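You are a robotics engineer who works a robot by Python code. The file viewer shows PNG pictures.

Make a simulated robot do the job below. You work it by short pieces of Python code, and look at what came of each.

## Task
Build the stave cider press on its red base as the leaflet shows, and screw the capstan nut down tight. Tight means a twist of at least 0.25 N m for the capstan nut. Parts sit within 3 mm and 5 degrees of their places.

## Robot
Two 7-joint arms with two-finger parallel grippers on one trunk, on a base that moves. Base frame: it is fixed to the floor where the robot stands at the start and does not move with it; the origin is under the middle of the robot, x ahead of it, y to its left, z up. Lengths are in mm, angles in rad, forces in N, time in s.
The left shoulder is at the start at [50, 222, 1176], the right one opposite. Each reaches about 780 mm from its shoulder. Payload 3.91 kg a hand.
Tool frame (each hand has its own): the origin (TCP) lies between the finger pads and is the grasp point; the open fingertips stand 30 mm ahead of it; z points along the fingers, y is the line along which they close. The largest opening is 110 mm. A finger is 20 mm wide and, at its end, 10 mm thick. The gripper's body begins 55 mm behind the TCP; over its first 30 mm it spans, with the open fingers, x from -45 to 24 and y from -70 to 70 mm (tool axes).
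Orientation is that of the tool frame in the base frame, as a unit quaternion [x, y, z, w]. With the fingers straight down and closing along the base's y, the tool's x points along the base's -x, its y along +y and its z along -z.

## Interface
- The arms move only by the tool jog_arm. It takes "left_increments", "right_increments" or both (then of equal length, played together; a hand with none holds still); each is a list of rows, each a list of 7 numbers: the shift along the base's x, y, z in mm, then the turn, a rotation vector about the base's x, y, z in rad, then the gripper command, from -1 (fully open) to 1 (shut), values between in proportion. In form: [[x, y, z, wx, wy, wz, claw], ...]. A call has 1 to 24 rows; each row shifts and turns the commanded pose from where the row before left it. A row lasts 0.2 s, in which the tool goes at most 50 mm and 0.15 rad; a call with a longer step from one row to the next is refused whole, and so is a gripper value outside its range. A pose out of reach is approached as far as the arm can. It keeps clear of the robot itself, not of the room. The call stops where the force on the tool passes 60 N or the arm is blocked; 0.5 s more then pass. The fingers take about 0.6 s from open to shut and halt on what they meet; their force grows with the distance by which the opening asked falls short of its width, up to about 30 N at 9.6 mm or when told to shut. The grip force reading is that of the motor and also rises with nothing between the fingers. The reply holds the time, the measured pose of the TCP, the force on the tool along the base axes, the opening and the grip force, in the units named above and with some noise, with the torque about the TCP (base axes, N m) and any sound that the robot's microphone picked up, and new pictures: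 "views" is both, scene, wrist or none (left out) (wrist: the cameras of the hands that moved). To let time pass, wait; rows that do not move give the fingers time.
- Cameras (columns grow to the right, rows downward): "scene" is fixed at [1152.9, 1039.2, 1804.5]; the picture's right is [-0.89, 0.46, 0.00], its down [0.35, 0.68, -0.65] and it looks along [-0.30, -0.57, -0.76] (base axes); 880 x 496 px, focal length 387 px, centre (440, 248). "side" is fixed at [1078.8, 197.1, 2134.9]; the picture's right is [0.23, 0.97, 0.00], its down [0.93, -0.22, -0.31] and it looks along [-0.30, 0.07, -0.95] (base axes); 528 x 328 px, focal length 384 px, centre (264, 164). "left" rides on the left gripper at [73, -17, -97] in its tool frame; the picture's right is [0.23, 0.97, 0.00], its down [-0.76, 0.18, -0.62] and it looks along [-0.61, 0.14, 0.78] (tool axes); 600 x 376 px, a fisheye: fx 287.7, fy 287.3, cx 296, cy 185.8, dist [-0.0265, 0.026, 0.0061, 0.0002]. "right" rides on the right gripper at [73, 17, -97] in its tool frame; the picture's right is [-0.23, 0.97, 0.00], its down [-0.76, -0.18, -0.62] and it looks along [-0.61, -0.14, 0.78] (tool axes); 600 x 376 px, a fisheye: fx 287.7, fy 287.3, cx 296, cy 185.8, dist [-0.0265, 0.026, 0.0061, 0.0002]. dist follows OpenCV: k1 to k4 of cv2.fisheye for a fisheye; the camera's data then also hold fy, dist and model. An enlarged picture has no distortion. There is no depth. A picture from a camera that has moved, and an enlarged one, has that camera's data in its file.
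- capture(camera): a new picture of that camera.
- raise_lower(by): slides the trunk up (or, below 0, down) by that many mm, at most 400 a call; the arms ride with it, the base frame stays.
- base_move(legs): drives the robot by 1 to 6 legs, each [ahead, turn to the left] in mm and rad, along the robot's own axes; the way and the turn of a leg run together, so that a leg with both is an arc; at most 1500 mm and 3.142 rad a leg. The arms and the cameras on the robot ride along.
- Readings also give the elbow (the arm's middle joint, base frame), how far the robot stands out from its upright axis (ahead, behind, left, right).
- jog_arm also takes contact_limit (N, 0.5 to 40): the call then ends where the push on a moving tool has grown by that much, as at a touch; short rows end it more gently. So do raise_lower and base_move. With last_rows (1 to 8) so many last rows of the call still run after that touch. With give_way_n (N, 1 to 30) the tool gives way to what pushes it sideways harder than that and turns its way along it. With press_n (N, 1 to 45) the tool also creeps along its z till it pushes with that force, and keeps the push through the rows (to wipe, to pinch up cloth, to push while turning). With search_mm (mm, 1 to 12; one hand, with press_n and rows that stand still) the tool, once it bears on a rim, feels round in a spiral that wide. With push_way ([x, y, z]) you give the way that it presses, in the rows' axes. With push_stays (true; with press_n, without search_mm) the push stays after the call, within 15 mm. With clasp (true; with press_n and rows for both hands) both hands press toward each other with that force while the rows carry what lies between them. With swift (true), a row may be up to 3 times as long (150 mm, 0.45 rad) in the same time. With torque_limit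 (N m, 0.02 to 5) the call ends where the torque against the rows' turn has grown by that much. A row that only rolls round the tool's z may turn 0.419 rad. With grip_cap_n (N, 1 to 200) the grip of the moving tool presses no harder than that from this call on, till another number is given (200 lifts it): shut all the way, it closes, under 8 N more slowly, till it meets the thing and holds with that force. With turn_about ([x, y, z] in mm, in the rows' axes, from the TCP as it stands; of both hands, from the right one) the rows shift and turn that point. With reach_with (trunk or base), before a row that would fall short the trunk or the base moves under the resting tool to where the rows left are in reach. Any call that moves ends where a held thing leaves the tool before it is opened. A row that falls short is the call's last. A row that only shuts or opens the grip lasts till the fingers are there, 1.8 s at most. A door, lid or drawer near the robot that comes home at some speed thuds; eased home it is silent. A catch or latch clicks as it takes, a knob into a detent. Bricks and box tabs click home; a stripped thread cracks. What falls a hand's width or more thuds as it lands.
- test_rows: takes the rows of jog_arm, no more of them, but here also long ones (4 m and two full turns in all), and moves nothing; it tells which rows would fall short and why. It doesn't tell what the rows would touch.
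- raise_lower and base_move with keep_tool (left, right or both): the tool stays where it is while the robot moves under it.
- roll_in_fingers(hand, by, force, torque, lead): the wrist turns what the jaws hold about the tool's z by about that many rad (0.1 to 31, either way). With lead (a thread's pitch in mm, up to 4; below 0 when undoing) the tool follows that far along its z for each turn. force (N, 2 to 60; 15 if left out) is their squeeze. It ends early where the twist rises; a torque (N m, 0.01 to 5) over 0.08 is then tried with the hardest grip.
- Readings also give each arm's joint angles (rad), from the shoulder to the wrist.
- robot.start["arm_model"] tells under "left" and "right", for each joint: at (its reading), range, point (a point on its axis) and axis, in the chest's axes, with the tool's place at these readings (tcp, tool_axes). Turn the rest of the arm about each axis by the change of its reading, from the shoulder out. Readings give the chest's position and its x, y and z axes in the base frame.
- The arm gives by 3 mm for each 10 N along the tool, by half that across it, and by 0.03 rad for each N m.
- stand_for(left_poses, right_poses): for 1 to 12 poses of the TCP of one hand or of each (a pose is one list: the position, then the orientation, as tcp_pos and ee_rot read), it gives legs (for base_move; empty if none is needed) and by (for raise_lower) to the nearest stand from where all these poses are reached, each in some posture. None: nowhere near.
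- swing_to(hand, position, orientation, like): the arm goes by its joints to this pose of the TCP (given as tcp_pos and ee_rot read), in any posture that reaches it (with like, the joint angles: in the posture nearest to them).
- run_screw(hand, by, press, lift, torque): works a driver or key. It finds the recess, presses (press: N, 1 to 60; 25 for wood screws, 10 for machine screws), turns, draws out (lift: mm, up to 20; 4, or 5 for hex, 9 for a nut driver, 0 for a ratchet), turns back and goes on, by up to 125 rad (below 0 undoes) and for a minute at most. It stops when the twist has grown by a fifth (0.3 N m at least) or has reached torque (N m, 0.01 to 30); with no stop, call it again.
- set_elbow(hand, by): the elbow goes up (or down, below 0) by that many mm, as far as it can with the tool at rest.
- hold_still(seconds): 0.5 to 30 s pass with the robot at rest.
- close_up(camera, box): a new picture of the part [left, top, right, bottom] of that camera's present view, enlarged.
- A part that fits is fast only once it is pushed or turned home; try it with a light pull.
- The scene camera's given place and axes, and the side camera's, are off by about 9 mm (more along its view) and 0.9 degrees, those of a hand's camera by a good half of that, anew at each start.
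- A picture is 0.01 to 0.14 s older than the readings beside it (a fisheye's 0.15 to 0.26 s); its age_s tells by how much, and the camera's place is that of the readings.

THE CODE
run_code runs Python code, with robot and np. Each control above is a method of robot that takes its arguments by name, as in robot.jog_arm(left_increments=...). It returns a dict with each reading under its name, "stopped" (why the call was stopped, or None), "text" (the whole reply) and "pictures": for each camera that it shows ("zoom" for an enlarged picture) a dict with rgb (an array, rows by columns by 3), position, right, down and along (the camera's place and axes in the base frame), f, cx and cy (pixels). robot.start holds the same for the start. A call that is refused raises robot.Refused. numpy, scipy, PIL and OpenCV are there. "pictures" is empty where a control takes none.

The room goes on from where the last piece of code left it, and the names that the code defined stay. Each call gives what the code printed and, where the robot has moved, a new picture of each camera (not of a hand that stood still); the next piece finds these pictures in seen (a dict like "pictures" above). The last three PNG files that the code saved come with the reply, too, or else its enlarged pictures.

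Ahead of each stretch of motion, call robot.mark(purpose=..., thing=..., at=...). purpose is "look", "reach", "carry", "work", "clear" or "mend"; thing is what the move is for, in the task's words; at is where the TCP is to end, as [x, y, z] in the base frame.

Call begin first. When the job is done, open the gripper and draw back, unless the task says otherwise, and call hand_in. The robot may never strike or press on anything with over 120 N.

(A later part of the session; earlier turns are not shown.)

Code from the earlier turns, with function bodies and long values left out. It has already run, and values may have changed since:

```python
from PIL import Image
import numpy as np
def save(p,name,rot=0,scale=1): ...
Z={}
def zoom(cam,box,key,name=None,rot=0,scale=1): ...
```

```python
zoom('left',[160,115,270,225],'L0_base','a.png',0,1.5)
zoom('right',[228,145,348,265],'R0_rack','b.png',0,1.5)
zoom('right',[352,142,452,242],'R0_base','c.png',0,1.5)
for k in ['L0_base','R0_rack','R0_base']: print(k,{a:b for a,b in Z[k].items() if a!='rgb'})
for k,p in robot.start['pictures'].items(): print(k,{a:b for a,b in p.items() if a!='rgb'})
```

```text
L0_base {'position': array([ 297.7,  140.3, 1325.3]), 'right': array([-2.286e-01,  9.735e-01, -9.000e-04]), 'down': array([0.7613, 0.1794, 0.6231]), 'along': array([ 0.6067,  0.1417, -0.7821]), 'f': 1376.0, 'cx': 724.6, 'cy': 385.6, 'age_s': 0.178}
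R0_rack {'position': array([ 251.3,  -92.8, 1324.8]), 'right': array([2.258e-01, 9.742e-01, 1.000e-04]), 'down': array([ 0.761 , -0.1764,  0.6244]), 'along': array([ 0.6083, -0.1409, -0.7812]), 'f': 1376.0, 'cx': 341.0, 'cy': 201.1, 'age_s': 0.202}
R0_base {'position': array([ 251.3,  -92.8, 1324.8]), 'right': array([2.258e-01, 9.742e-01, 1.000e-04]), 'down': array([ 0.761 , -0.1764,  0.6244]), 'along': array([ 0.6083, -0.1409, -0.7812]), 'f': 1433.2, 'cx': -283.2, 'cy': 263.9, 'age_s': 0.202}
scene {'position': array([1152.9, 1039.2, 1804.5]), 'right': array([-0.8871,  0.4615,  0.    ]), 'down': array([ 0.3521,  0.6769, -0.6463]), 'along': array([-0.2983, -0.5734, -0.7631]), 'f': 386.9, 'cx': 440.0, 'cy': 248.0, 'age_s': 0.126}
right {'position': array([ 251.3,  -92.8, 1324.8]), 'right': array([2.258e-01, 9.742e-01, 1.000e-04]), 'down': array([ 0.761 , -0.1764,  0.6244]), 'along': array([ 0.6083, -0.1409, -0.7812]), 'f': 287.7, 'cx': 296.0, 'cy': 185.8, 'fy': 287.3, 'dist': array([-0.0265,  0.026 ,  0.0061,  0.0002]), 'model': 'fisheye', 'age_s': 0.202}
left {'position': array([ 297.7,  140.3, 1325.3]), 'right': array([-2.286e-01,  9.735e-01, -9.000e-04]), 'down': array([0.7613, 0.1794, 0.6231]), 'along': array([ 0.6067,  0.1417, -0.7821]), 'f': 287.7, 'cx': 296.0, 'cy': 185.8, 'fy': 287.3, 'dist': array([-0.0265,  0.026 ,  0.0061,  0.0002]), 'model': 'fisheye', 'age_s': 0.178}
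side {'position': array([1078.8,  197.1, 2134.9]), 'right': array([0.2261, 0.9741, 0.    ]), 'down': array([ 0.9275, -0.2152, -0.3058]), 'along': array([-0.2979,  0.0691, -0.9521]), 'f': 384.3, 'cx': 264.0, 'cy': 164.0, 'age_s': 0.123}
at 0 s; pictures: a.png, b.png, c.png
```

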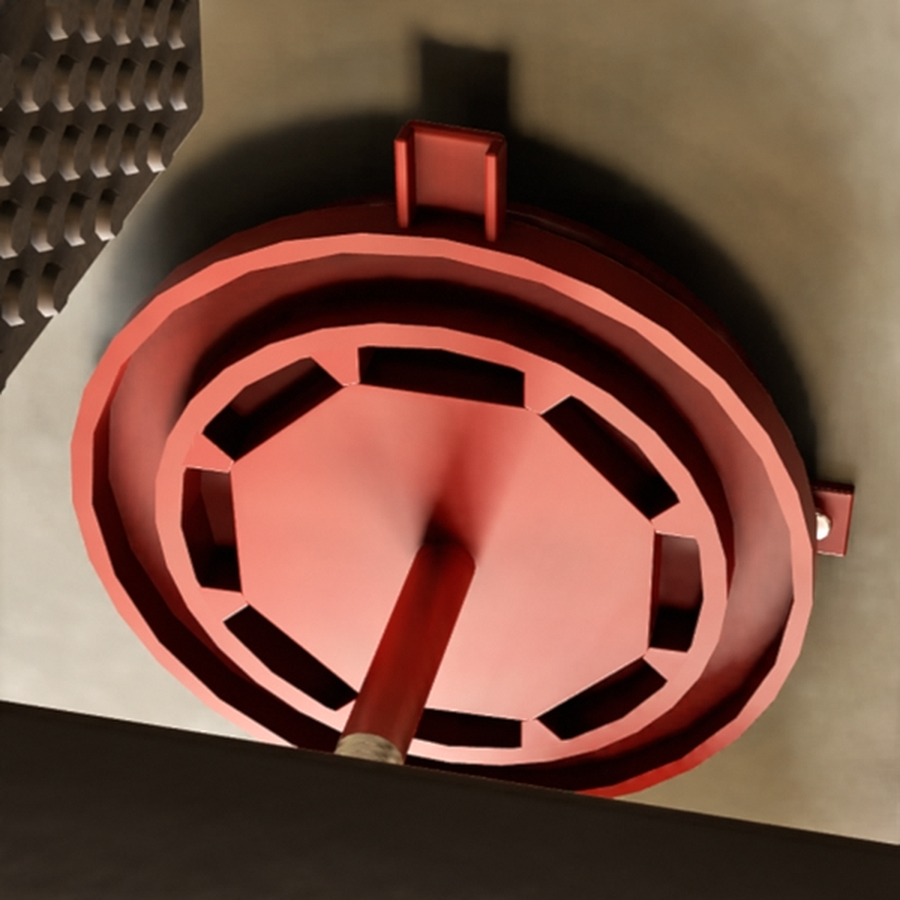

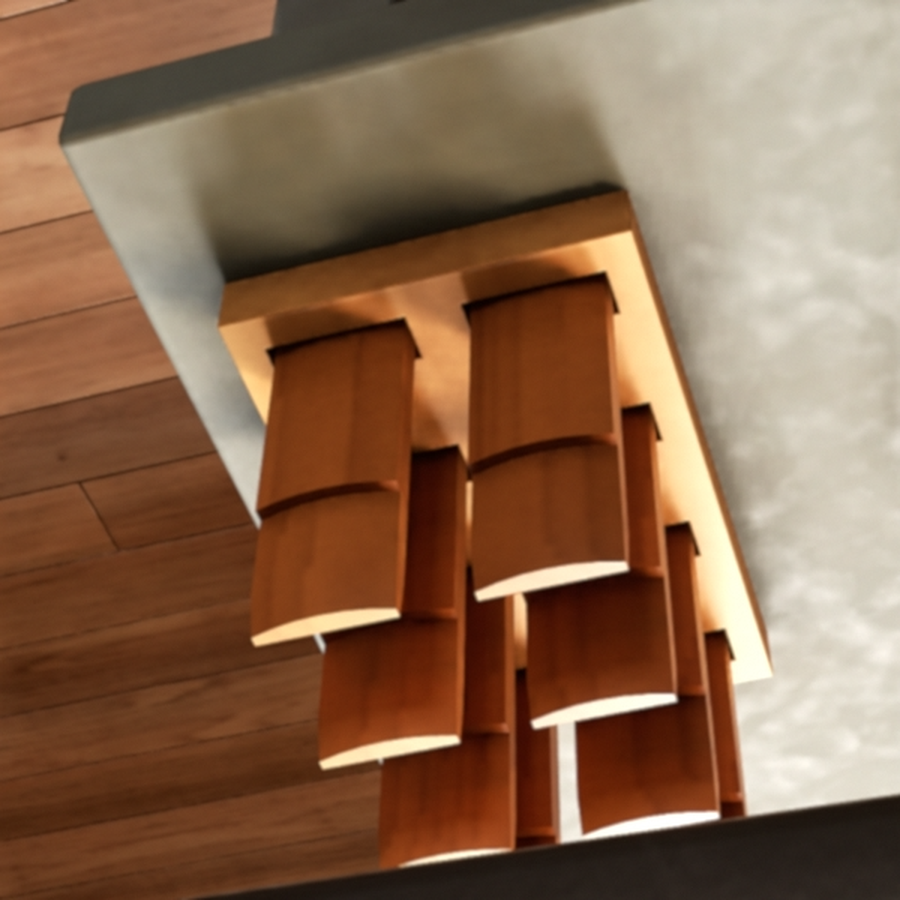

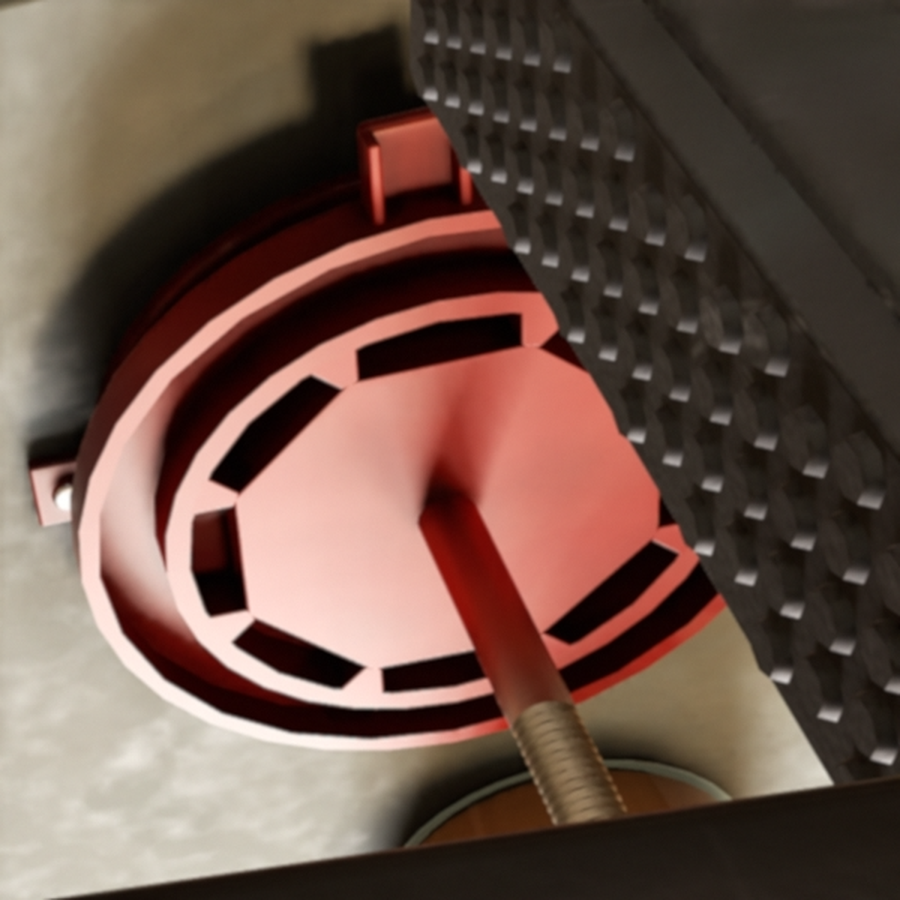

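```python
from scipy.spatial.transform import Rotation as Rot
from scipy.optimize import least_squares
np.set_printoptions(precision=2,suppress=True,linewidth=150)
def ray(z,u,v):
    d=z['along']+z['right']*(u-z['cx'])/z['f']+z['down']*(v-z['cy'])/z['f']
    return z['position'],d/np.linalg.norm(d)
def tri(rays):
    A=np.zeros((3,3));b=np.zeros(3)
    for p,d in rays:
        M=np.eye(3)-np.outer(d,d);A+=M;b+=M@p
    x=np.linalg.solve(A,b)
    return x,[float(np.linalg.norm(np.cross(x-p,d))) for p,d in rays]
OBS=[]
def add(key,s,pts):
    for n,(u,v) in pts.items():
        OBS[:]=[o for o in OBS if not(o[0]==key and o[1]==n)]
        OBS.append((key,n,u/s,v/s))
# slot k corners: i/o inner/outer, a = clockwise side (seen from above), b = ccw side
add('sd_base',2,{'s4ia':(548,177),'s4oa':(543,149),'s4ob':(431,179),'s3ib':(563,178),'s3ia':(659,231),'s3ob':(579,154),'s3oa':(674,206),
 's2ib':(666,239),'s2ia':(693,347),'s2ob':(695,232),'s2oa':(722,340),'s1ib':(692,359),'s1ia':(634,458),'s1ob':(717,373),'s1oa':(658,472),
 's0ib':(621,465),'s0ia':(506,496),'s0ob':(626,494),'s0oa':(512,526),'s7ib':(493,495),'s7ia':(394,441),'s7ob':(478,520),'s7oa':(378,466),
 's6ib':(387,430),'s6ia':(362,323),'s6ob':(358,438),'s6oa':(333,330),'s5ib':(364,310),'s5ob':(339,295),'s5oa':(402,200),'screwtop':(446,206)})
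add('L0_base',1.5,{'s4ib':(358,384),'s4ia':(524,408),'s4ob':(358,346),'s4oa':(524,371),'s3ib':(541,414),'s3ia':(650,519),'s3ob':(572,394),'s3oa':(680,502),
 's2ib':(655,533),'s2ia':(648,648),'s2ob':(699,538),'s2oa':(689,653),'s1ib':(642,657),'s1ia':(536,718),'s1ob':(668,681),'s1oa':(560,741),'s0ib':(522,720),'s0ob':(521,748),
 's7ia':(248,604),'s7oa':(223,622),'s6ib':(241,592),'s6ia':(230,472),'s6ob':(199,587),'s6oa':(185,467),'s5ib':(234,459),'s5ia':(342,386),'s5ob':(201,433),'s5oa':(311,356)})
add('R0_base',1.5,{'s4ib':(357,381),'s4ia':(522,346),'s4ob':(357,349),'s4oa':(522,313),'s5ib':(240,492),'s5ia':(341,390),'s5ob':(209,479),'s5oa':(312,375),
 's6ib':(247,610),'s6ia':(236,506),'s6ob':(207,617),'s6oa':(192,515),'s7ia':(254,619),'s7ib':(366,667),'s7oa':(232,642),'s7ob':(343,689),'s0ia':(382,668),'s0oa':(383,693),
 's1ia':(545,633),'s1ib':(652,540),'s1oa':(570,645),'s1ob':(679,553)})
add('sc_base',1,{'screwtop':(470.5,181.5),'tabNR':(453,129)})
# staves t{row}{col}: row 0 nearest robot, col 0 = +y side; p/m = +y/-y corner of top on the flat face
add('sc_rack',2,{'screwtop':(1300,524),'tabNR':(1246,339),'t00p':(1192,276),'t00m':(1116,199),'t01p':(1077,156),'t01m':(1004,83),'t10p':(1002,338),'t10m':(927,260),'t11p':(889,215),'t11m':(818,141),
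 't20p':(806,402),'t20m':(734,321),'t21p':(696,278),'t21m':(627,200),'t30p':(607,467),'t30m':(535,384),'t31p':(500,339),'t31m':(433,261),
 'rackFP':(624,868),'rackFM':(416,607),'rackFPb':(629,932),'h30p':(646,830),'h30m':(572,738),'h20p':(836,765),'h20m':(761,675),'h10p':(1022,701),'h10m':(944,613),'h00p':(1203,637),'h00m':(1124,551),'h31p':(545,702),'h31m':(474,615),'h00po':(1255,620),'h10po':(1076,682),'h20po':(891,746),'h30po':(703,810)})
add('sd_rack',2,{'tabNR':(191,33),'t00p':(481,47),'t00m':(366,77),'t01p':(304,93),'t01m':(188,123),'t10p':(508,190),'t10m':(392,220),'t11p':(329,238),'t11m':(211,269),
 't20p':(535,336),'t20m':(418,368),'t21p':(355,386),'t21m':(235,417),'t30p':(564,487),'t30m':(445,519),'t31p':(381,538),'t31m':(260,570),
 'rackFP':(702,567),'rackFPb':(716,576),'rackNP':(599,58),'h30p':(664,544),'h30m':(544,577),'h20p':(637,404),'h20m':(519,436),'h10p':(610,267),'h10m':(494,299),'h00p':(584,134),'h00m':(469,165),'h31p':(495,590),'h31m':(375,624),'h00po':(577,94),'h10po':(602,226),'h20po':(629,362),'h30po':(656,500)})
add('R0_rack',1.5,{'tabNR':(61,146),'t00p':(628,571),'t00m':(476,601),'t01p':(399,617),'t01m':(253,646),'t10p':(676,701),'t10m':(533,728),'t11p':(460,743),'t11m':(321,769),
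 'rackFP':(772,676),'rackNP':(634,230),'rackNM':(219,326),'rackNPb':(626,190),'h00p':(620,313),'h00po':(606,271),'h10p':(662,439),'h10po':(650,403),'h20p':(700,554),'h20po':(689,521),'h30p':(735,658),'h30po':(724,629)})
add('sd_nut',2,{'nut':(290,405),'block':(774,199),'ballM':(98,471),'ballP':(475,355)})
add('sc_mid',1,{'nut':(161,127),'block':(299.5,248.5),'ballM':(117.5,81.5),'ballP':(206.5,192.5),'white':(712.5,294)})
add('sd_plate',2,{'plate':(668,304),'white':(108,92)})
add('sc_hoop',1,{'plate':(655,130),'lugN1':(428,227),'lugN2':(442,250),'lugF1':(127,364),'lugF2':(139,391)})
add('sd_hoop',2,{'lugN1':(419,35),'lugN2':(465,29),'lugF1':(588,623),'lugF2':(639,611)})
for n in dict.fromkeys(o[1] for o in OBS):
    rs=[ray(Z[o[0]],o[2],o[3]) for o in OBS if o[1]==n]
    if len(rs)>1:
        x,e=tri(rs); print(n,x,np.array(e))
zoom('scene',[398,150,470,212],'sc_base2','a.png',0,2)
```

```text
s4ia [619.68  66.19 891.85] [0.29 5.59 5.53]
s4oa [608.64  65.83 891.92] [0.17 5.72 5.79]
s4ob [610.69  25.05 892.2 ] [0.75 5.95 5.66]
s3ib [618.81  70.95 885.12] [0.49 0.49]
s3ia [646.59 101.46 884.61] [0.53 0.53]
s3ob [610.91  78.24 884.96] [0.45 0.45]
s3oa [638.62 108.64 885.25] [0.57 0.57]
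s2ib [650.42 103.37 885.32] [0.45 0.45]
s2ia [692.48 105.39 884.23] [0.55 0.55]
s2ob [649.95 114.56 884.68] [0.9 0.9]
s2oa [692.12 116.42 883.78] [0.92 0.92]
s1ib [698.43 103.92 889.59] [0.13 5.33 5.35]
s1ia [729.33  76.94 889.  ] [0.28 5.34 5.25]
s1ob [705.6  111.76 889.4 ] [0.08 5.14 5.18]
s1oa [736.39  84.3  888.99] [0.25 4.98 4.95]
s0ib [729.45  72.29 883.07] [0.73 0.73]
s0ia [734.61  31.14 894.91] [0.03 0.03]
s0ob [740.43  72.45 883.41] [1.03 1.03]
s0oa [745.66  31.43 894.55] [0.1 0.1]
s7ib [733.21  26.72 894.87] [0.03 0.03]
s7ia [704.08  -3.68 889.96] [1.3  5.69 5.29]
s7ob [740.92  20.15 894.92] [0.07 0.07]
s7oa [711.88 -10.38 890.24] [1.56 5.57 5.13]
s6ib [699.69  -5.42 890.36] [1.26 5.65 5.25]
s6ia [658.55  -7.3  891.17] [1.66 6.   5.48]
s6ob [700.27 -16.28 890.3 ] [0.95 5.39 5.07]
s6oa [659.04 -18.42 891.45] [1.04 5.74 5.38]
s5ib [653.88  -6.01 891.18] [1.49 5.85 5.38]
s5ob [646.63 -13.83 892.04] [1.4  5.8  5.35]
s5oa [616.33  13.68 892.43] [0.93 6.06 5.72]
screwtop [ 670.84   48.21 1035.99] [4.15 2.25 1.89]
s4ib [621.49  25.53 892.33] [5.43 5.43]
s5ia [623.24  21.54 892.37] [5.64 5.64]
tabNR [ 529.54 -284.95  849.75] [6.85 8.   8.82 8.18]
t00p [ 608.84 -147.05  971.85] [7.74 5.08 4.06]
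t00m [ 610.77 -185.79  971.99] [7.79 5.42 3.95]
t01p [ 611.77 -206.12  972.67] [7.7  5.91 3.7 ]
t01m [ 613.76 -244.81  972.74] [7.76 6.2  3.72]
t10p [ 660.42 -144.68  970.92] [7.19 5.1  3.51]
t10m [ 662.42 -183.27  971.1 ] [7.1  5.28 3.45]
t11p [ 663.64 -203.71  971.88] [7.17 5.94 3.22]
t11m [ 665.64 -242.58  971.83] [7.37 6.27 3.38]
t20p [ 707.54 -149.32  959.34] [3.94 3.94]
t20m [ 709.48 -188.7   959.3 ] [4.08 4.08]
t21p [ 710.73 -209.77  959.48] [4.27 4.27]
t21m [ 712.23 -249.88  959.16] [4.19 4.19]
t30p [ 760.57 -146.04  959.86] [4.24 4.24]
t30m [ 762.61 -185.56  959.93] [4. 4.]
t31p [ 763.69 -206.62  960.2 ] [4.53 4.53]
t31m [ 765.24 -246.73  959.4 ] [4.39 4.39]
rackFP [ 777.04 -126.3   867.18] [6.79 4.29 3.38]
rackFPb [ 773.25 -132.67  836.41] [3.57 3.57]
h30p [ 766.09 -137.61  867.08] [6.47 4.72 3.06]
h30m [ 764.07 -187.51  855.85] [3.76 3.76]
h20p [ 714.15 -140.    867.78] [7.11 4.67 3.68]
h20m [ 710.87 -190.2   855.28] [3.75 3.75]
h10p [ 662.19 -142.38  868.56] [7.73 4.8  4.25]
h10m [ 657.97 -193.1   854.85] [3.65 3.65]
h00p [ 610.62 -144.73  869.65] [8.31 4.88 4.79]
h00m [ 604.84 -196.12  854.64] [3.68 3.68]
h31p [ 764.46 -205.23  855.35] [3.93 3.93]
h31m [ 766.83 -248.24  855.23] [4. 4.]
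h00po [ 595.12 -145.5   869.4 ] [8.16 4.63 4.9 ]
h10po [ 646.72 -143.05  869.  ] [7.83 4.75 4.46]
h20po [ 698.64 -140.69  868.06] [7.12 4.53 3.86]
h30po [ 750.36 -138.34  867.62] [6.59 4.32 3.42]
rackNP [ 585.72 -137.54  874.39] [1.59 1.59]
nut [779.65 407.16 866.4 ] [1.01 1.01]
block [759.73 550.74 894.62] [0.37 0.37]
ballM [783.46 350.51 856.22] [1.24 1.24]
ballP [775.64 464.08 857.88] [0.69 0.69]
white [542.47 691.3  881.32] [0.85 0.85]
plate [653.32 823.57 899.24] [0.89 0.89]
lugN1 [780.29 800.18 857.41] [1.16 1.16]
lugN2 [781.58 814.52 858.01] [0.95 0.95]
lugF1 [965.59 787.15 856.03] [0.72 0.72]
lugF2 [966.38 802.46 857.3 ] [1.38 1.38]
at 0 s; pictures: a.png
```

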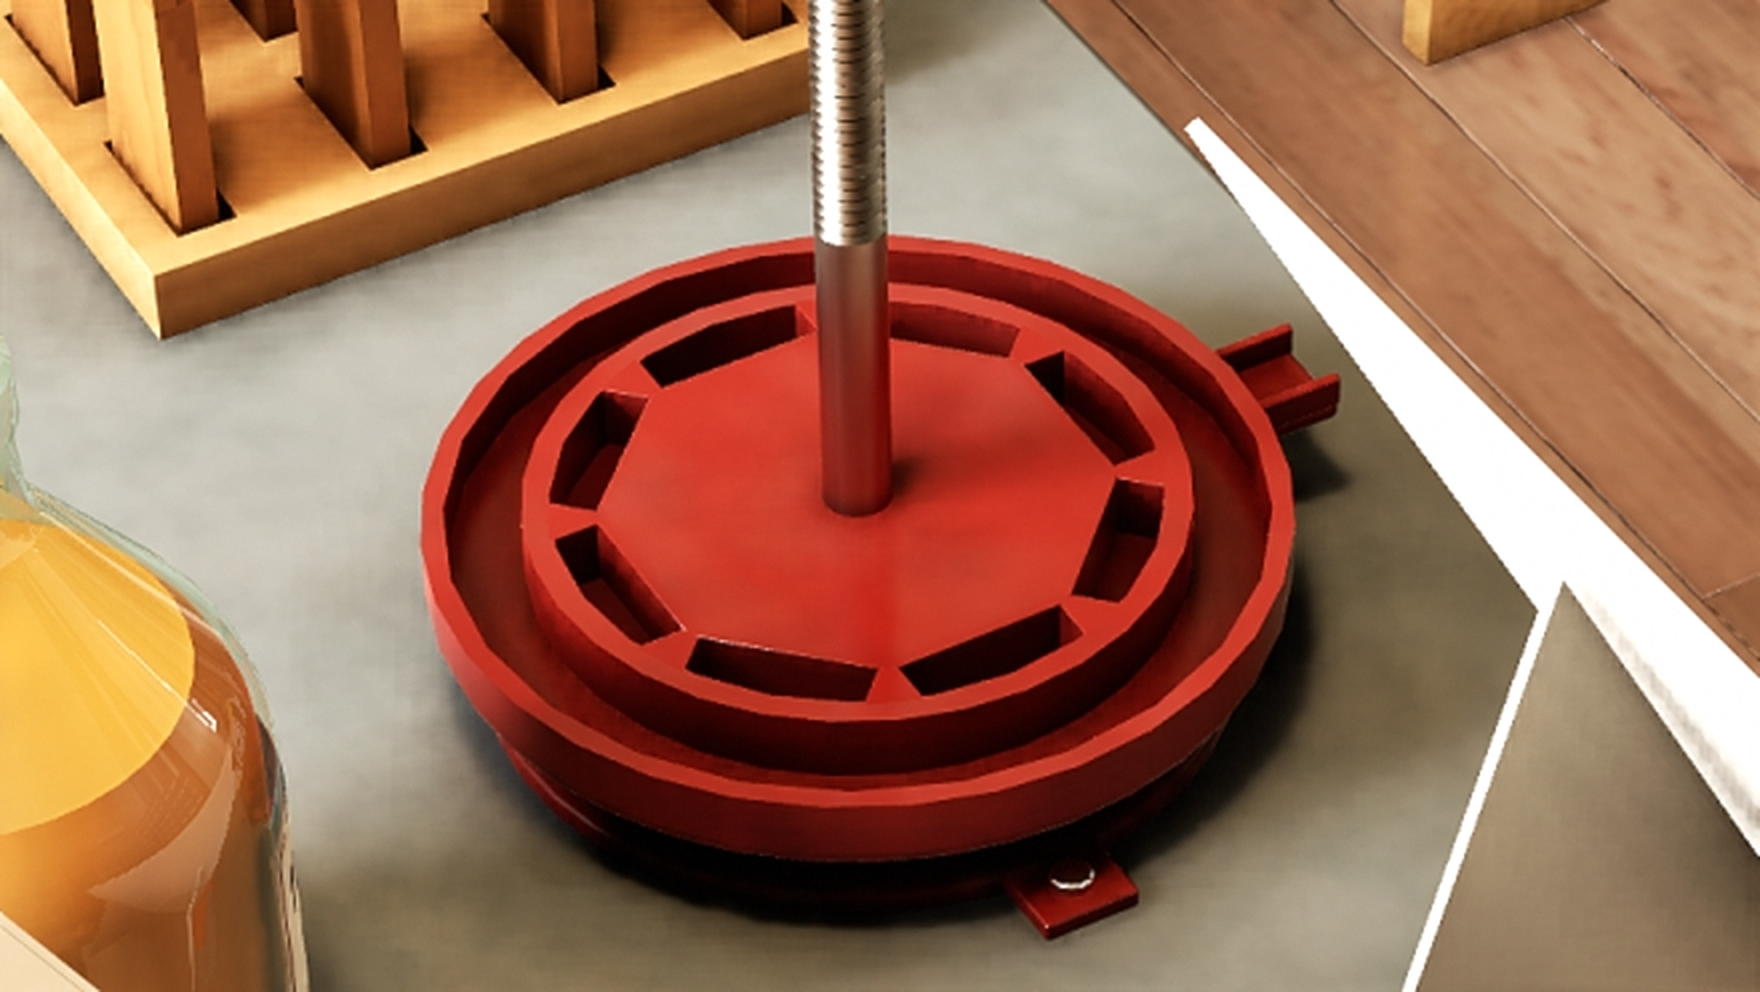

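```python
add('sc_base2',2,{'s4ib':(1025,366),'s4ia':(1114,464),'s4ob':(1063,351),'s4oa':(1154,451),'s3ib':(1117,479),'s3ia':(1072,596),'s3ob':(1164,484),'s3oa':(1120,603),
's2ib':(1058,606),'s2ia':(900,667),'s2ob':(1081,635),'s2oa':(921,696),'s1ib':(877,669),'s1ia':(699,636),'s1ob':(868,702),'s1oa':(686,668),'s0ib':(682,628),'s0ia':(595,524),'s0ob':(640,644),'s0oa':(554,540),
's7ib':(596,510),'s7ia':(648,397),'s7ob':(550,503),'s7oa':(603,391),'s6ib':(662,387),'s6ob':(641,361),'s6oa':(796,306),'s5ia':(1009,358),'s5oa':(1020,328)})
zoom('scene',[470,10,590,110],'sc_hands','a.png',0,2)
zoom('side',[45,0,205,70],'sd_hands','b.png',0,3)
print(Z['sc_hands']['f'],Z['sd_hands']['f'])
r=robot.capture(camera='left'); print(r.keys()); print(r['text'])
```

```text
1919.0 1268.1
dict_keys(['stopped', 'text', 'taken', 'pictures'])
taken
at 0 s; pictures: a.png, b.png
```

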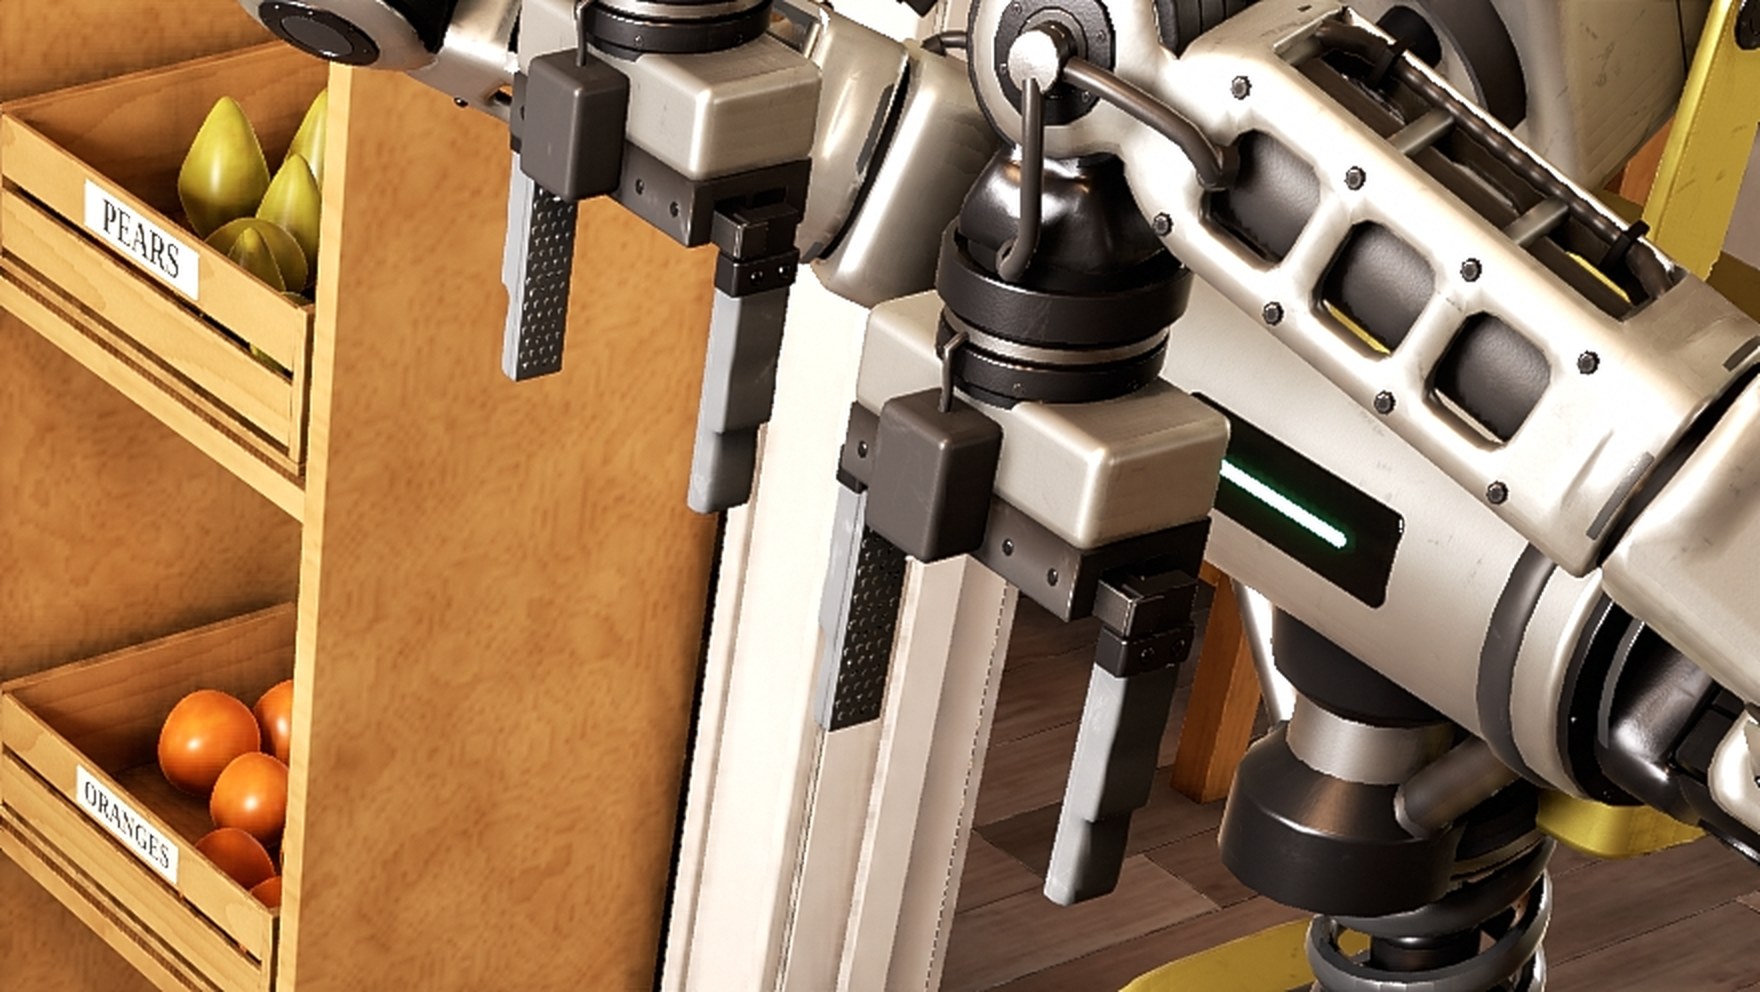

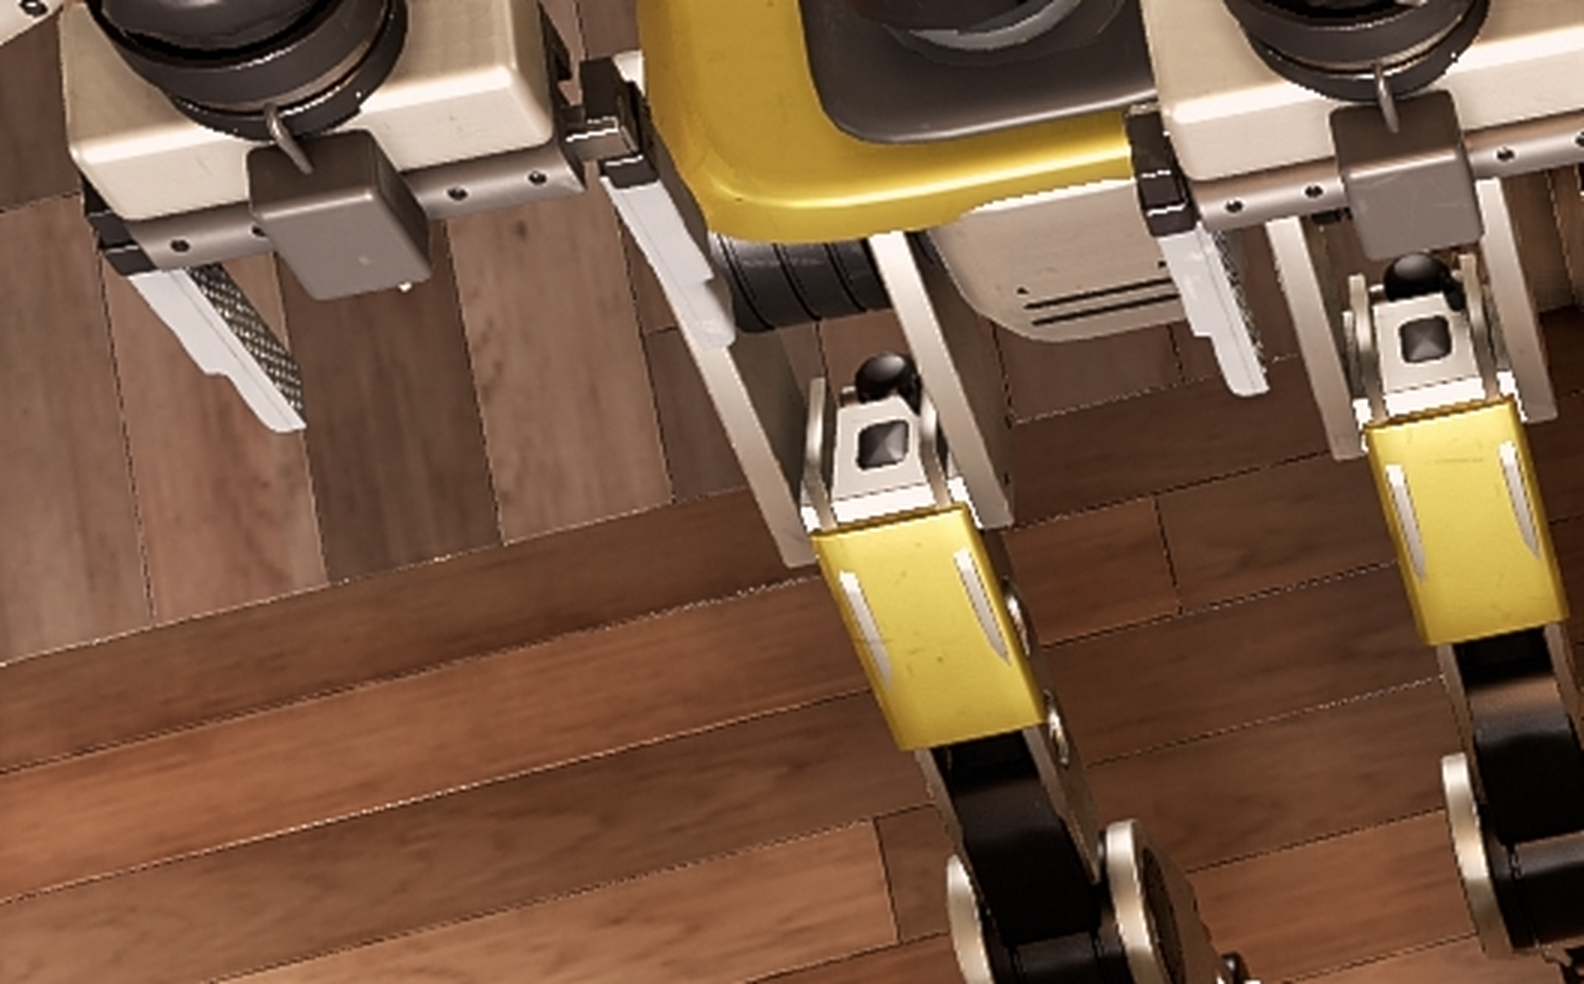

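```python
def side_by_side(keys,name,scale=1.5,rot=0):
    ims=[Image.fromarray(Z[k]['rgb'].astype(np.uint8)) for k in keys]
    ims=[i.resize((int(i.width*scale),int(i.height*scale)),Image.LANCZOS).rotate(rot,expand=True) for i in ims]
    W=sum(i.width for i in ims);H=max(i.height for i in ims)
    o=Image.new('RGB',(W,H));x=0
    for i in ims:o.paste(i,(x,0));x+=i.width
    o.save(name)
def gam(k,g=0.6):
    Z[k]['raw']=Z[k].get('raw',Z[k]['rgb']); Z[k]['rgb']=(255*(Z[k]['raw']/255.)**g).astype(np.uint8)
zoom('left',[130,75,200,145],'L0_fm');zoom('left',[380,125,450,195],'L0_fp')
zoom('right',[145,145,215,215],'R0_fm');zoom('right',[385,100,455,170],'R0_fp')
for k in ['L0_fm','L0_fp','R0_fm','R0_fp']: gam(k)
side_by_side(['L0_fm','L0_fp'],'a.png');side_by_side(['R0_fm','R0_fp'],'b.png')
def proj(z,P):
    d=np.asarray(P,float)-z['position']; w=d@z['along']
    return np.stack([z['cx']+z['f']*(d@z['right'])/w, z['cy']+z['f']*(d@z['down'])/w],-1)
S=robot.start
for h,ks in (('left',['L0_fm','L0_fp']),('right',['R0_fm','R0_fp'])):
    R=Rot.from_quat(S[h+'_ee_rot']).as_matrix(); p=np.array(S[h+'_tcp_pos'])
    print(h,'cam in tool',R.T@(Z[ks[0]]['position']-p))
    for k,sg in zip(ks,(-1,1)):
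        print(k,[proj(Z[k],p+R@np.array([x,sg*55,30]))*1.5 for x in (-10,10)], Z[k]['position'])
```

```text
left cam in tool [ 73.13 -16.65 -96.62]
L0_fm [array([794.65, 838.58]), array([790.26, 502.13])] [ 297.7  140.3 1325.3]
L0_fp [array([ 51.32, 689.99]), array([218.87, 382.11])] [ 297.7  140.3 1325.3]
right cam in tool [ 70.71  16.39 -97.41]
R0_fm [array([804.61, 416.17]), array([631.03,  93.28])] [ 251.3  -92.8 1324.8]
R0_fp [array([198.33, 534.19]), array([203.49, 165.96])] [ 251.3  -92.8 1324.8]
at 0 s; pictures: a.png, b.png
```

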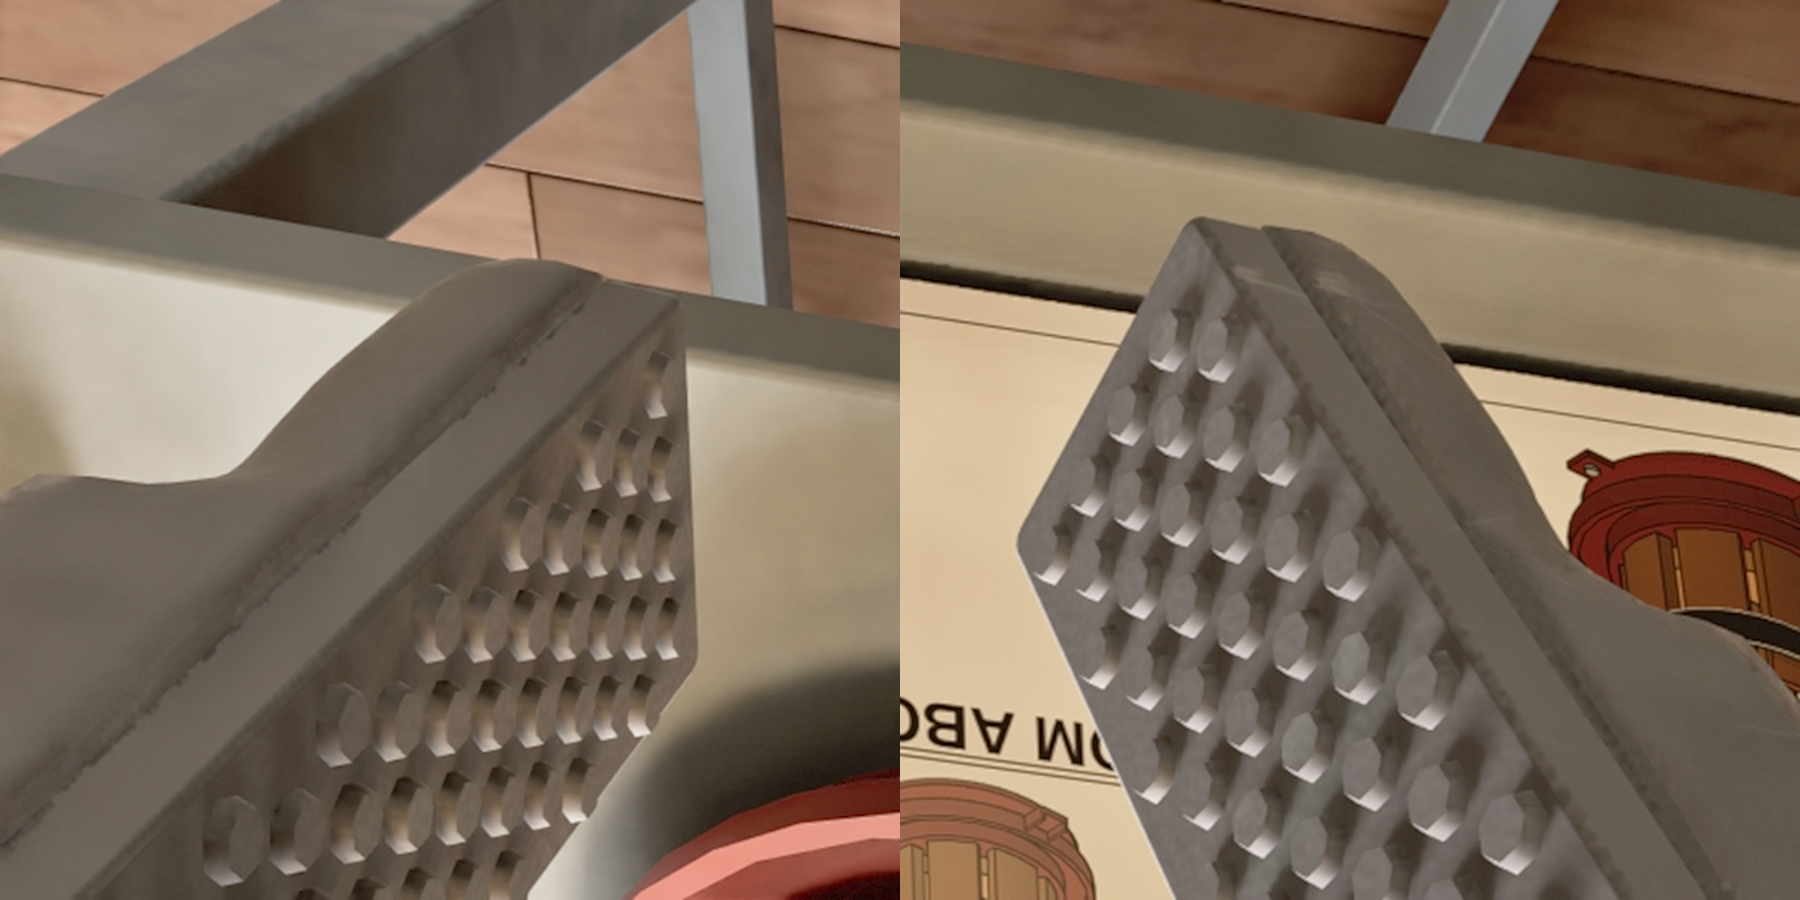

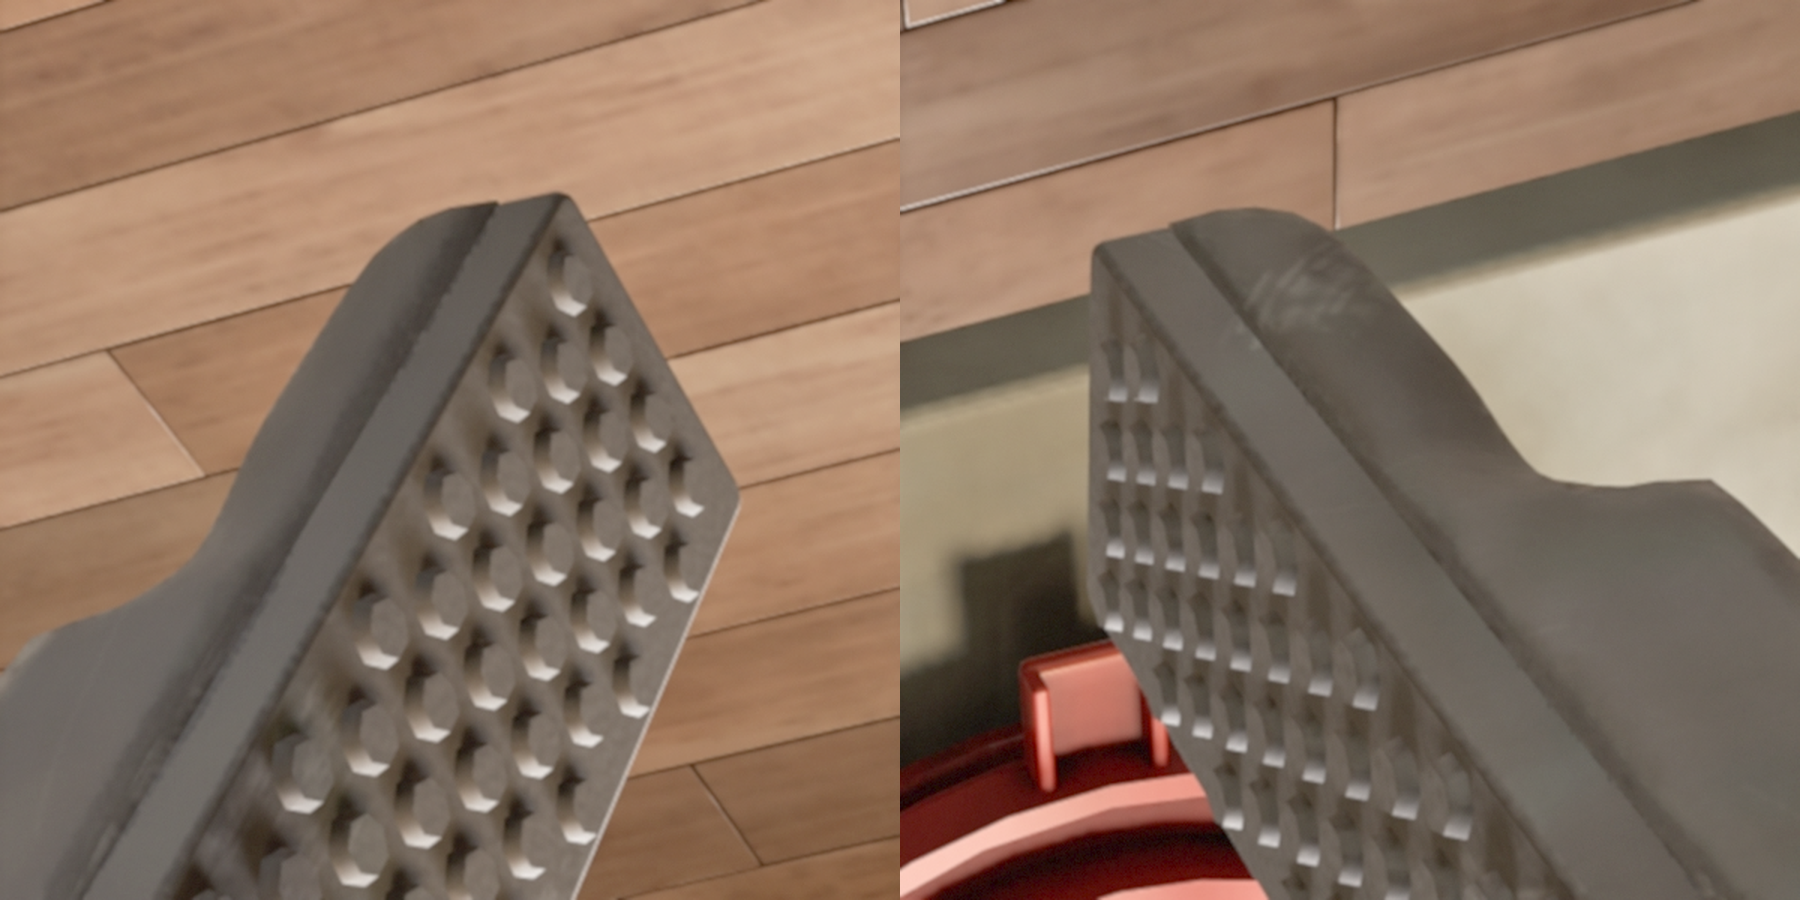

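```python
def mount(h):
    s=1 if h=='left' else -1
    a=np.array([-0.6076,0.1415*s,0.7815]);a/=np.linalg.norm(a)
    r=np.array([0.2268*s,0.9739,0]);r-=a*(r@a);r/=np.linalg.norm(r)
    return np.array([73,-17*s,-97.]),np.stack([r,np.cross(a,r),a],1)
def camR(z): 
    M=np.stack([z['right'],z['down'],z['along']],1);u,_,vt=np.linalg.svd(M);return u@vt
def tool_from_cam(h,z):
    t,M=mount(h);R=camR(z)@M.T;return z['position']-R@t,R
POSE={} # id -> (hand,p,R)
VIEW={} # key -> (cam, poseid)
def newpose(pid,h,rd,z):
    p1=np.array(rd[h+'_tcp_pos']);R1=Rot.from_quat(rd[h+'_ee_rot'])
    p2,R2=tool_from_cam(h,z)
    R=Rot.concatenate([R1,Rot.from_matrix(R2)]).mean()
    POSE[pid]=(h,(p1+p2)/2,R.as_matrix())
    return p1-p2,(R1*Rot.from_matrix(R2).inv()).as_rotvec()*1000
print(newpose('L0','left',S,Z['L0_base']),newpose('R0','right',S,Z['R0_base']))
def view_of(k):
    if k.startswith('sc'):return 'scene',None
    if k.startswith('sd'):return 'side',None
    pid=k.split('_')[0];return POSE[pid][0],pid
FOBS=[] # key, poseid, sx, sy, width,u,v
def addf(key,s,pid,w,lst):
    for sx,sy,u,v in lst:FOBS.append((key,pid,sx,sy,w,u/s,v/s))
addf('L0_fm',1.5,'L0',110,[(1,-1,684,294),(-1,-1,697,668)]);addf('L0_fp',1.5,'L0',110,[(1,1,292,213),(-1,1,114,541)])
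addf('R0_fm',1.5,'R0',110,[(1,-1,566,189),(-1,-1,743,497)]);addf('R0_fp',1.5,'R0',110,[(1,1,192,246),(-1,1,187,603)])
addf('sc_hands',2,'R0',110,[(-1,-1,517,381),(1,-1,560,371)]);addf('sc_hands',2,'L0',110,[(-1,-1,832,731),(1,-1,877,719)])
addf('sd_hands',3,'R0',110,[(-1,-1,305,427)]);addf('sd_hands',3,'L0',110,[(-1,-1,1268,390)])
CAL={c:np.zeros(6) for c in ('scene','side','left','right')};DP={};PT={};FG=np.array([9.5,0.6,30.])
def pose_of(pid,dp=None):
    h,p,R=POSE[pid];d=(DP if dp is None else dp).get(pid,np.zeros(6))
    return p+d[:3],Rot.from_rotvec(d[3:]/1000).as_matrix()@R
def cam(k,cal=None,dp=None):
    cal=CAL if cal is None else cal
    z=Z[k];c,pid=view_of(k);d=cal[c];dR=Rot.from_rotvec(d[3:]/1000).as_matrix()
    if pid is None: p=z['position']+d[:3];R=dR@camR(z)
    else:
        tp,tR=pose_of(pid,dp);t,M=mount(c);p=tp+tR@(t+d[:3]);R=tR@dR@M
    return dict(position=p,right=R[:,0],down=R[:,1],along=R[:,2],f=z['f'],cx=z['cx'],cy=z['cy'])
LEVEL=[lambda n:n[0]=='s' and n[1].isdigit(), lambda n:n[0]=='t' and n[1].isdigit(), lambda n:(n[0]=='h' and n[1].isdigit()) or n in('rackFP','rackNP','rackFM','rackNM'), lambda n:n.startswith('tab') or n in('rackFPb','rackNPb'), lambda n:n.startswith('lug'),lambda n:n.startswith('ball')]
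def BA(verbose=True,sp=0.8,sr=1.5):
    global FG
    from collections import Counter
    from scipy.sparse import lil_matrix
    cnt=Counter(o[1] for o in OBS);names=[n for n in cnt if cnt[n]>1]
    obs=[o for o in OBS if cnt[o[1]]>1];keys=list(dict.fromkeys([o[0] for o in obs]+[f[0] for f in FOBS]))
    pids=[p for p in POSE if any(view_of(k)[1]==p for k in keys) or any(f[1]==p for f in FOBS)];cs=list(CAL)
    cc={k:cam(k) for k in keys}
    X0=np.array([tri([ray(cc[o[0]],o[2],o[3]) for o in obs if o[1]==n])[0] for n in names])
    idx={n:i for i,n in enumerate(names)}
    byk={k:(np.array([idx[o[1]] for o in obs if o[0]==k],int),np.array([o[2:] for o in obs if o[0]==k]).reshape(-1,2)) for k in keys}
    lv=[[idx[n] for n in names if f(n)] for f in LEVEL]
    x0=np.concatenate([np.concatenate([CAL[c] for c in cs]),np.concatenate([DP.get(p,np.zeros(6)) for p in pids]),FG,X0.ravel()])
    n1=24+6*len(pids)
    def un(x): return {c:x[6*i:6*i+6] for i,c in enumerate(cs)},{p:x[24+6*i:30+6*i] for i,p in enumerate(pids)},x[n1:n1+3],x[n1+3:].reshape(-1,3)
    def res(x,split=False):
        cal,dp,fg,X=un(x);C={k:cam(k,cal,dp) for k in keys};r=[]
        for k in keys:
            ii,uv=byk[k]
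            r.append(((proj(C[k],X[ii])-uv)/0.7).ravel())
        rf=[]
        for k,pid,sx,sy,w,u,v in FOBS:
            p,R=pose_of(pid,dp);rf.append((proj(C[k],p+R@np.array([sx*fg[0],sy*(w/2+fg[1]),fg[2]]))-(u,v))/(1.0 if k[0]=='s' else 2.0))
        if split:return dict(zip(keys,r)),np.array(rf)
        r+=rf
        for c in cs: r.append(cal[c]/(np.array([7,7,7,10,10,10]) if c[0]=='s' else np.array([4,4,4,6,6,6])))
        for p in pids:r.append(dp[p]/np.array([sp,sp,sp,sr,sr,sr]))
        r.append((fg-[9.5,0.6,30])/[0.7,0.4,0.4])
        for l in lv:
            if len(l)>1:r.append((X[l,2]-X[l,2].mean())/(0.3 if len(l)>6 else 1.0))
        return np.concatenate(r)
    s=least_squares(res,x0,loss='soft_l1',f_scale=2,max_nfev=25)
    cal,dp,fg,X=un(s.x);CAL.update(cal);DP.update(dp);FG=fg;PT.update({n:X[i] for n,i in idx.items()})
    if verbose:
        cov=np.linalg.pinv(s.jac.T@s.jac);sd=np.sqrt(np.diag(cov));sc,sdp,_,sX=un(sd)
        for c in cs:print(c,CAL[c],'+-',sc[c])
        for p in pids:print(p,DP[p])
        a,rf=res(s.x,True);print('fg',fg,{k:round(float(np.sqrt(np.mean(v**2))*0.7),2) for k,v in a.items() if len(v)},'fing',np.abs(rf).max(1))
        print('sd screwtop',sX[idx['screwtop']])
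import time;t0=time.time();BA();print(time.time()-t0)
for n,x in PT.items():print(n,x)
zoom('scene',[440,20,690,300],'sc_robot','a.png',0,2)
zoom('side',[220,80,430,280],'sd_leaf','b.png',0,3)
zoom('scene',[340,145,590,370],'sc_leaf','c.png',0,2)
```

```text
(array([ 0.01, -0.42,  0.28]), array([-0.86,  1.23,  0.15])) (array([-2.18,  0.73, -0.35]), array([ 2.05, -1.38, -1.07]))
scene [-7.53 -3.12 -6.39 -1.93 -2.19  7.93] +- [5.92 3.66 3.03 1.48 1.3  1.99]
side [-12.54   2.38  -8.06  -1.62  -7.93  -2.24] +- [5.94 2.53 3.51 1.99 2.01 2.03]
left [-10.13   4.18   1.96   2.16  -5.4    3.35] +- [0.41 0.41 0.97 2.18 2.4  1.67]
right [ 0.2   1.94  2.51  0.67 -3.14  2.41] +- [0.39 0.41 0.96 2.06 1.97 1.68]
L0 [-10.19  -0.12   1.8   -0.34  -0.5   -1.35]
R0 [-13.6   -0.69   1.86   0.29  -0.29  -2.52]
fg [ 9.76  0.88 28.95] {'sd_base': 0.46, 'L0_base': 0.42, 'R0_base': 0.34, 'sc_base': 0.45, 'sc_rack': 0.35, 'sd_rack': 0.62, 'R0_rack': 0.33, 'sd_nut': 0.08, 'sc_mid': 0.23, 'sd_plate': 0.33, 'sc_hoop': 0.33, 'sd_hoop': 0.42, 'sc_base2': 0.5} fing [1.27 0.86 0.77 0.44 0.43 0.78 0.32 0.69 1.28 1.04 2.39 0.34 0.63 0.39]
sd screwtop [5.96 1.09 1.65]
5.637707710266113
s4ia [619.32  68.22 887.36]
s4oa [608.47  67.79 887.11]
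s4ob [610.41  26.8  887.21]
s3ib [620.74  72.78 887.15]
s3ia [648.35 103.26 887.04]
s3ob [612.6   80.   887.34]
s3oa [640.37 110.49 887.28]
s2ib [652.6  105.01 887.15]
s2ia [693.51 107.11 887.27]
s2ob [652.14 116.26 887.02]
s2oa [693.35 118.07 887.15]
s1ib [697.86 105.65 887.11]
s1ia [728.29  78.24 887.25]
s1ob [704.8  113.65 887.04]
s1oa [735.39  85.76 887.14]
s0ib [730.25  73.91 887.11]
s0ia [732.51  32.87 887.17]
s0ob [741.01  74.28 887.23]
s0oa [743.22  33.25 887.12]
s7ib [730.64  28.45 887.22]
s7ia [703.23  -2.33 887.11]
s7ob [738.68  21.72 887.24]
s7oa [711.33  -9.09 887.15]
s6ib [698.97  -4.07 887.22]
s6ia [657.96  -5.73 887.2 ]
s6ob [699.41 -15.07 887.2 ]
s6oa [658.54 -17.09 887.2 ]
s5ib [653.24  -4.48 887.19]
s5ob [646.3  -12.43 887.41]
s5oa [615.93  15.32 887.49]
screwtop [ 676.18   51.01 1039.47]
s4ib [621.31  27.02 887.25]
s5ia [623.2   22.94 887.25]
tabNR [ 529.73 -290.71  841.6 ]
t00p [ 608.57 -148.96  964.95]
t00m [ 610.41 -188.34  964.83]
t01p [ 611.33 -209.    965.09]
t01m [ 613.23 -248.37  964.94]
t10p [ 660.31 -146.34  964.8 ]
t10m [ 662.31 -185.51  964.7 ]
t11p [ 663.39 -206.27  965.03]
t11m [ 665.32 -245.73  964.83]
t20p [ 712.52 -143.38  964.88]
t20m [ 714.73 -181.76  965.1 ]
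t21p [ 715.8  -203.07  964.99]
t21m [ 718.4  -240.01  966.37]
t30p [ 764.45 -140.75  964.83]
t30m [ 766.7  -179.84  964.87]
t31p [ 767.6  -200.89  964.92]
t31m [ 769.76 -239.27  964.96]
rackFP [ 776.94 -128.11  861.46]
rackFPb [ 777.38 -128.27  841.83]
h30p [ 766.05 -139.37  861.33]
h30m [ 768.51 -182.26  861.48]
h20p [ 714.   -141.91  861.39]
h20m [ 716.21 -184.54  861.49]
h10p [ 661.88 -144.43  861.48]
h10m [ 664.31 -186.99  861.63]
h00p [ 610.06 -147.02  861.72]
h00m [ 612.07 -189.83  861.71]
h31p [ 769.03 -199.49  861.42]
h31m [ 771.55 -241.97  861.42]
h00po [ 594.49 -147.82  861.5 ]
h10po [ 646.42 -145.19  861.58]
h20po [ 698.51 -142.67  861.42]
h30po [ 750.4  -140.27  861.45]
rackNP [ 582.01 -137.36  861.49]
nut [781.84 405.64 869.75]
block [761.65 547.78 897.52]
ballM [785.88 349.59 860.1 ]
ballP [777.69 461.96 860.95]
white [547.99 686.1  886.09]
plate [656.38 817.28 902.84]
lugN1 [781.45 794.76 860.01]
lugN2 [782.61 808.98 860.42]
lugF1 [964.6  782.74 858.02]
lugF2 [965.35 797.93 858.8 ]
at 0 s; pictures: a.png, b.png, c.png
```

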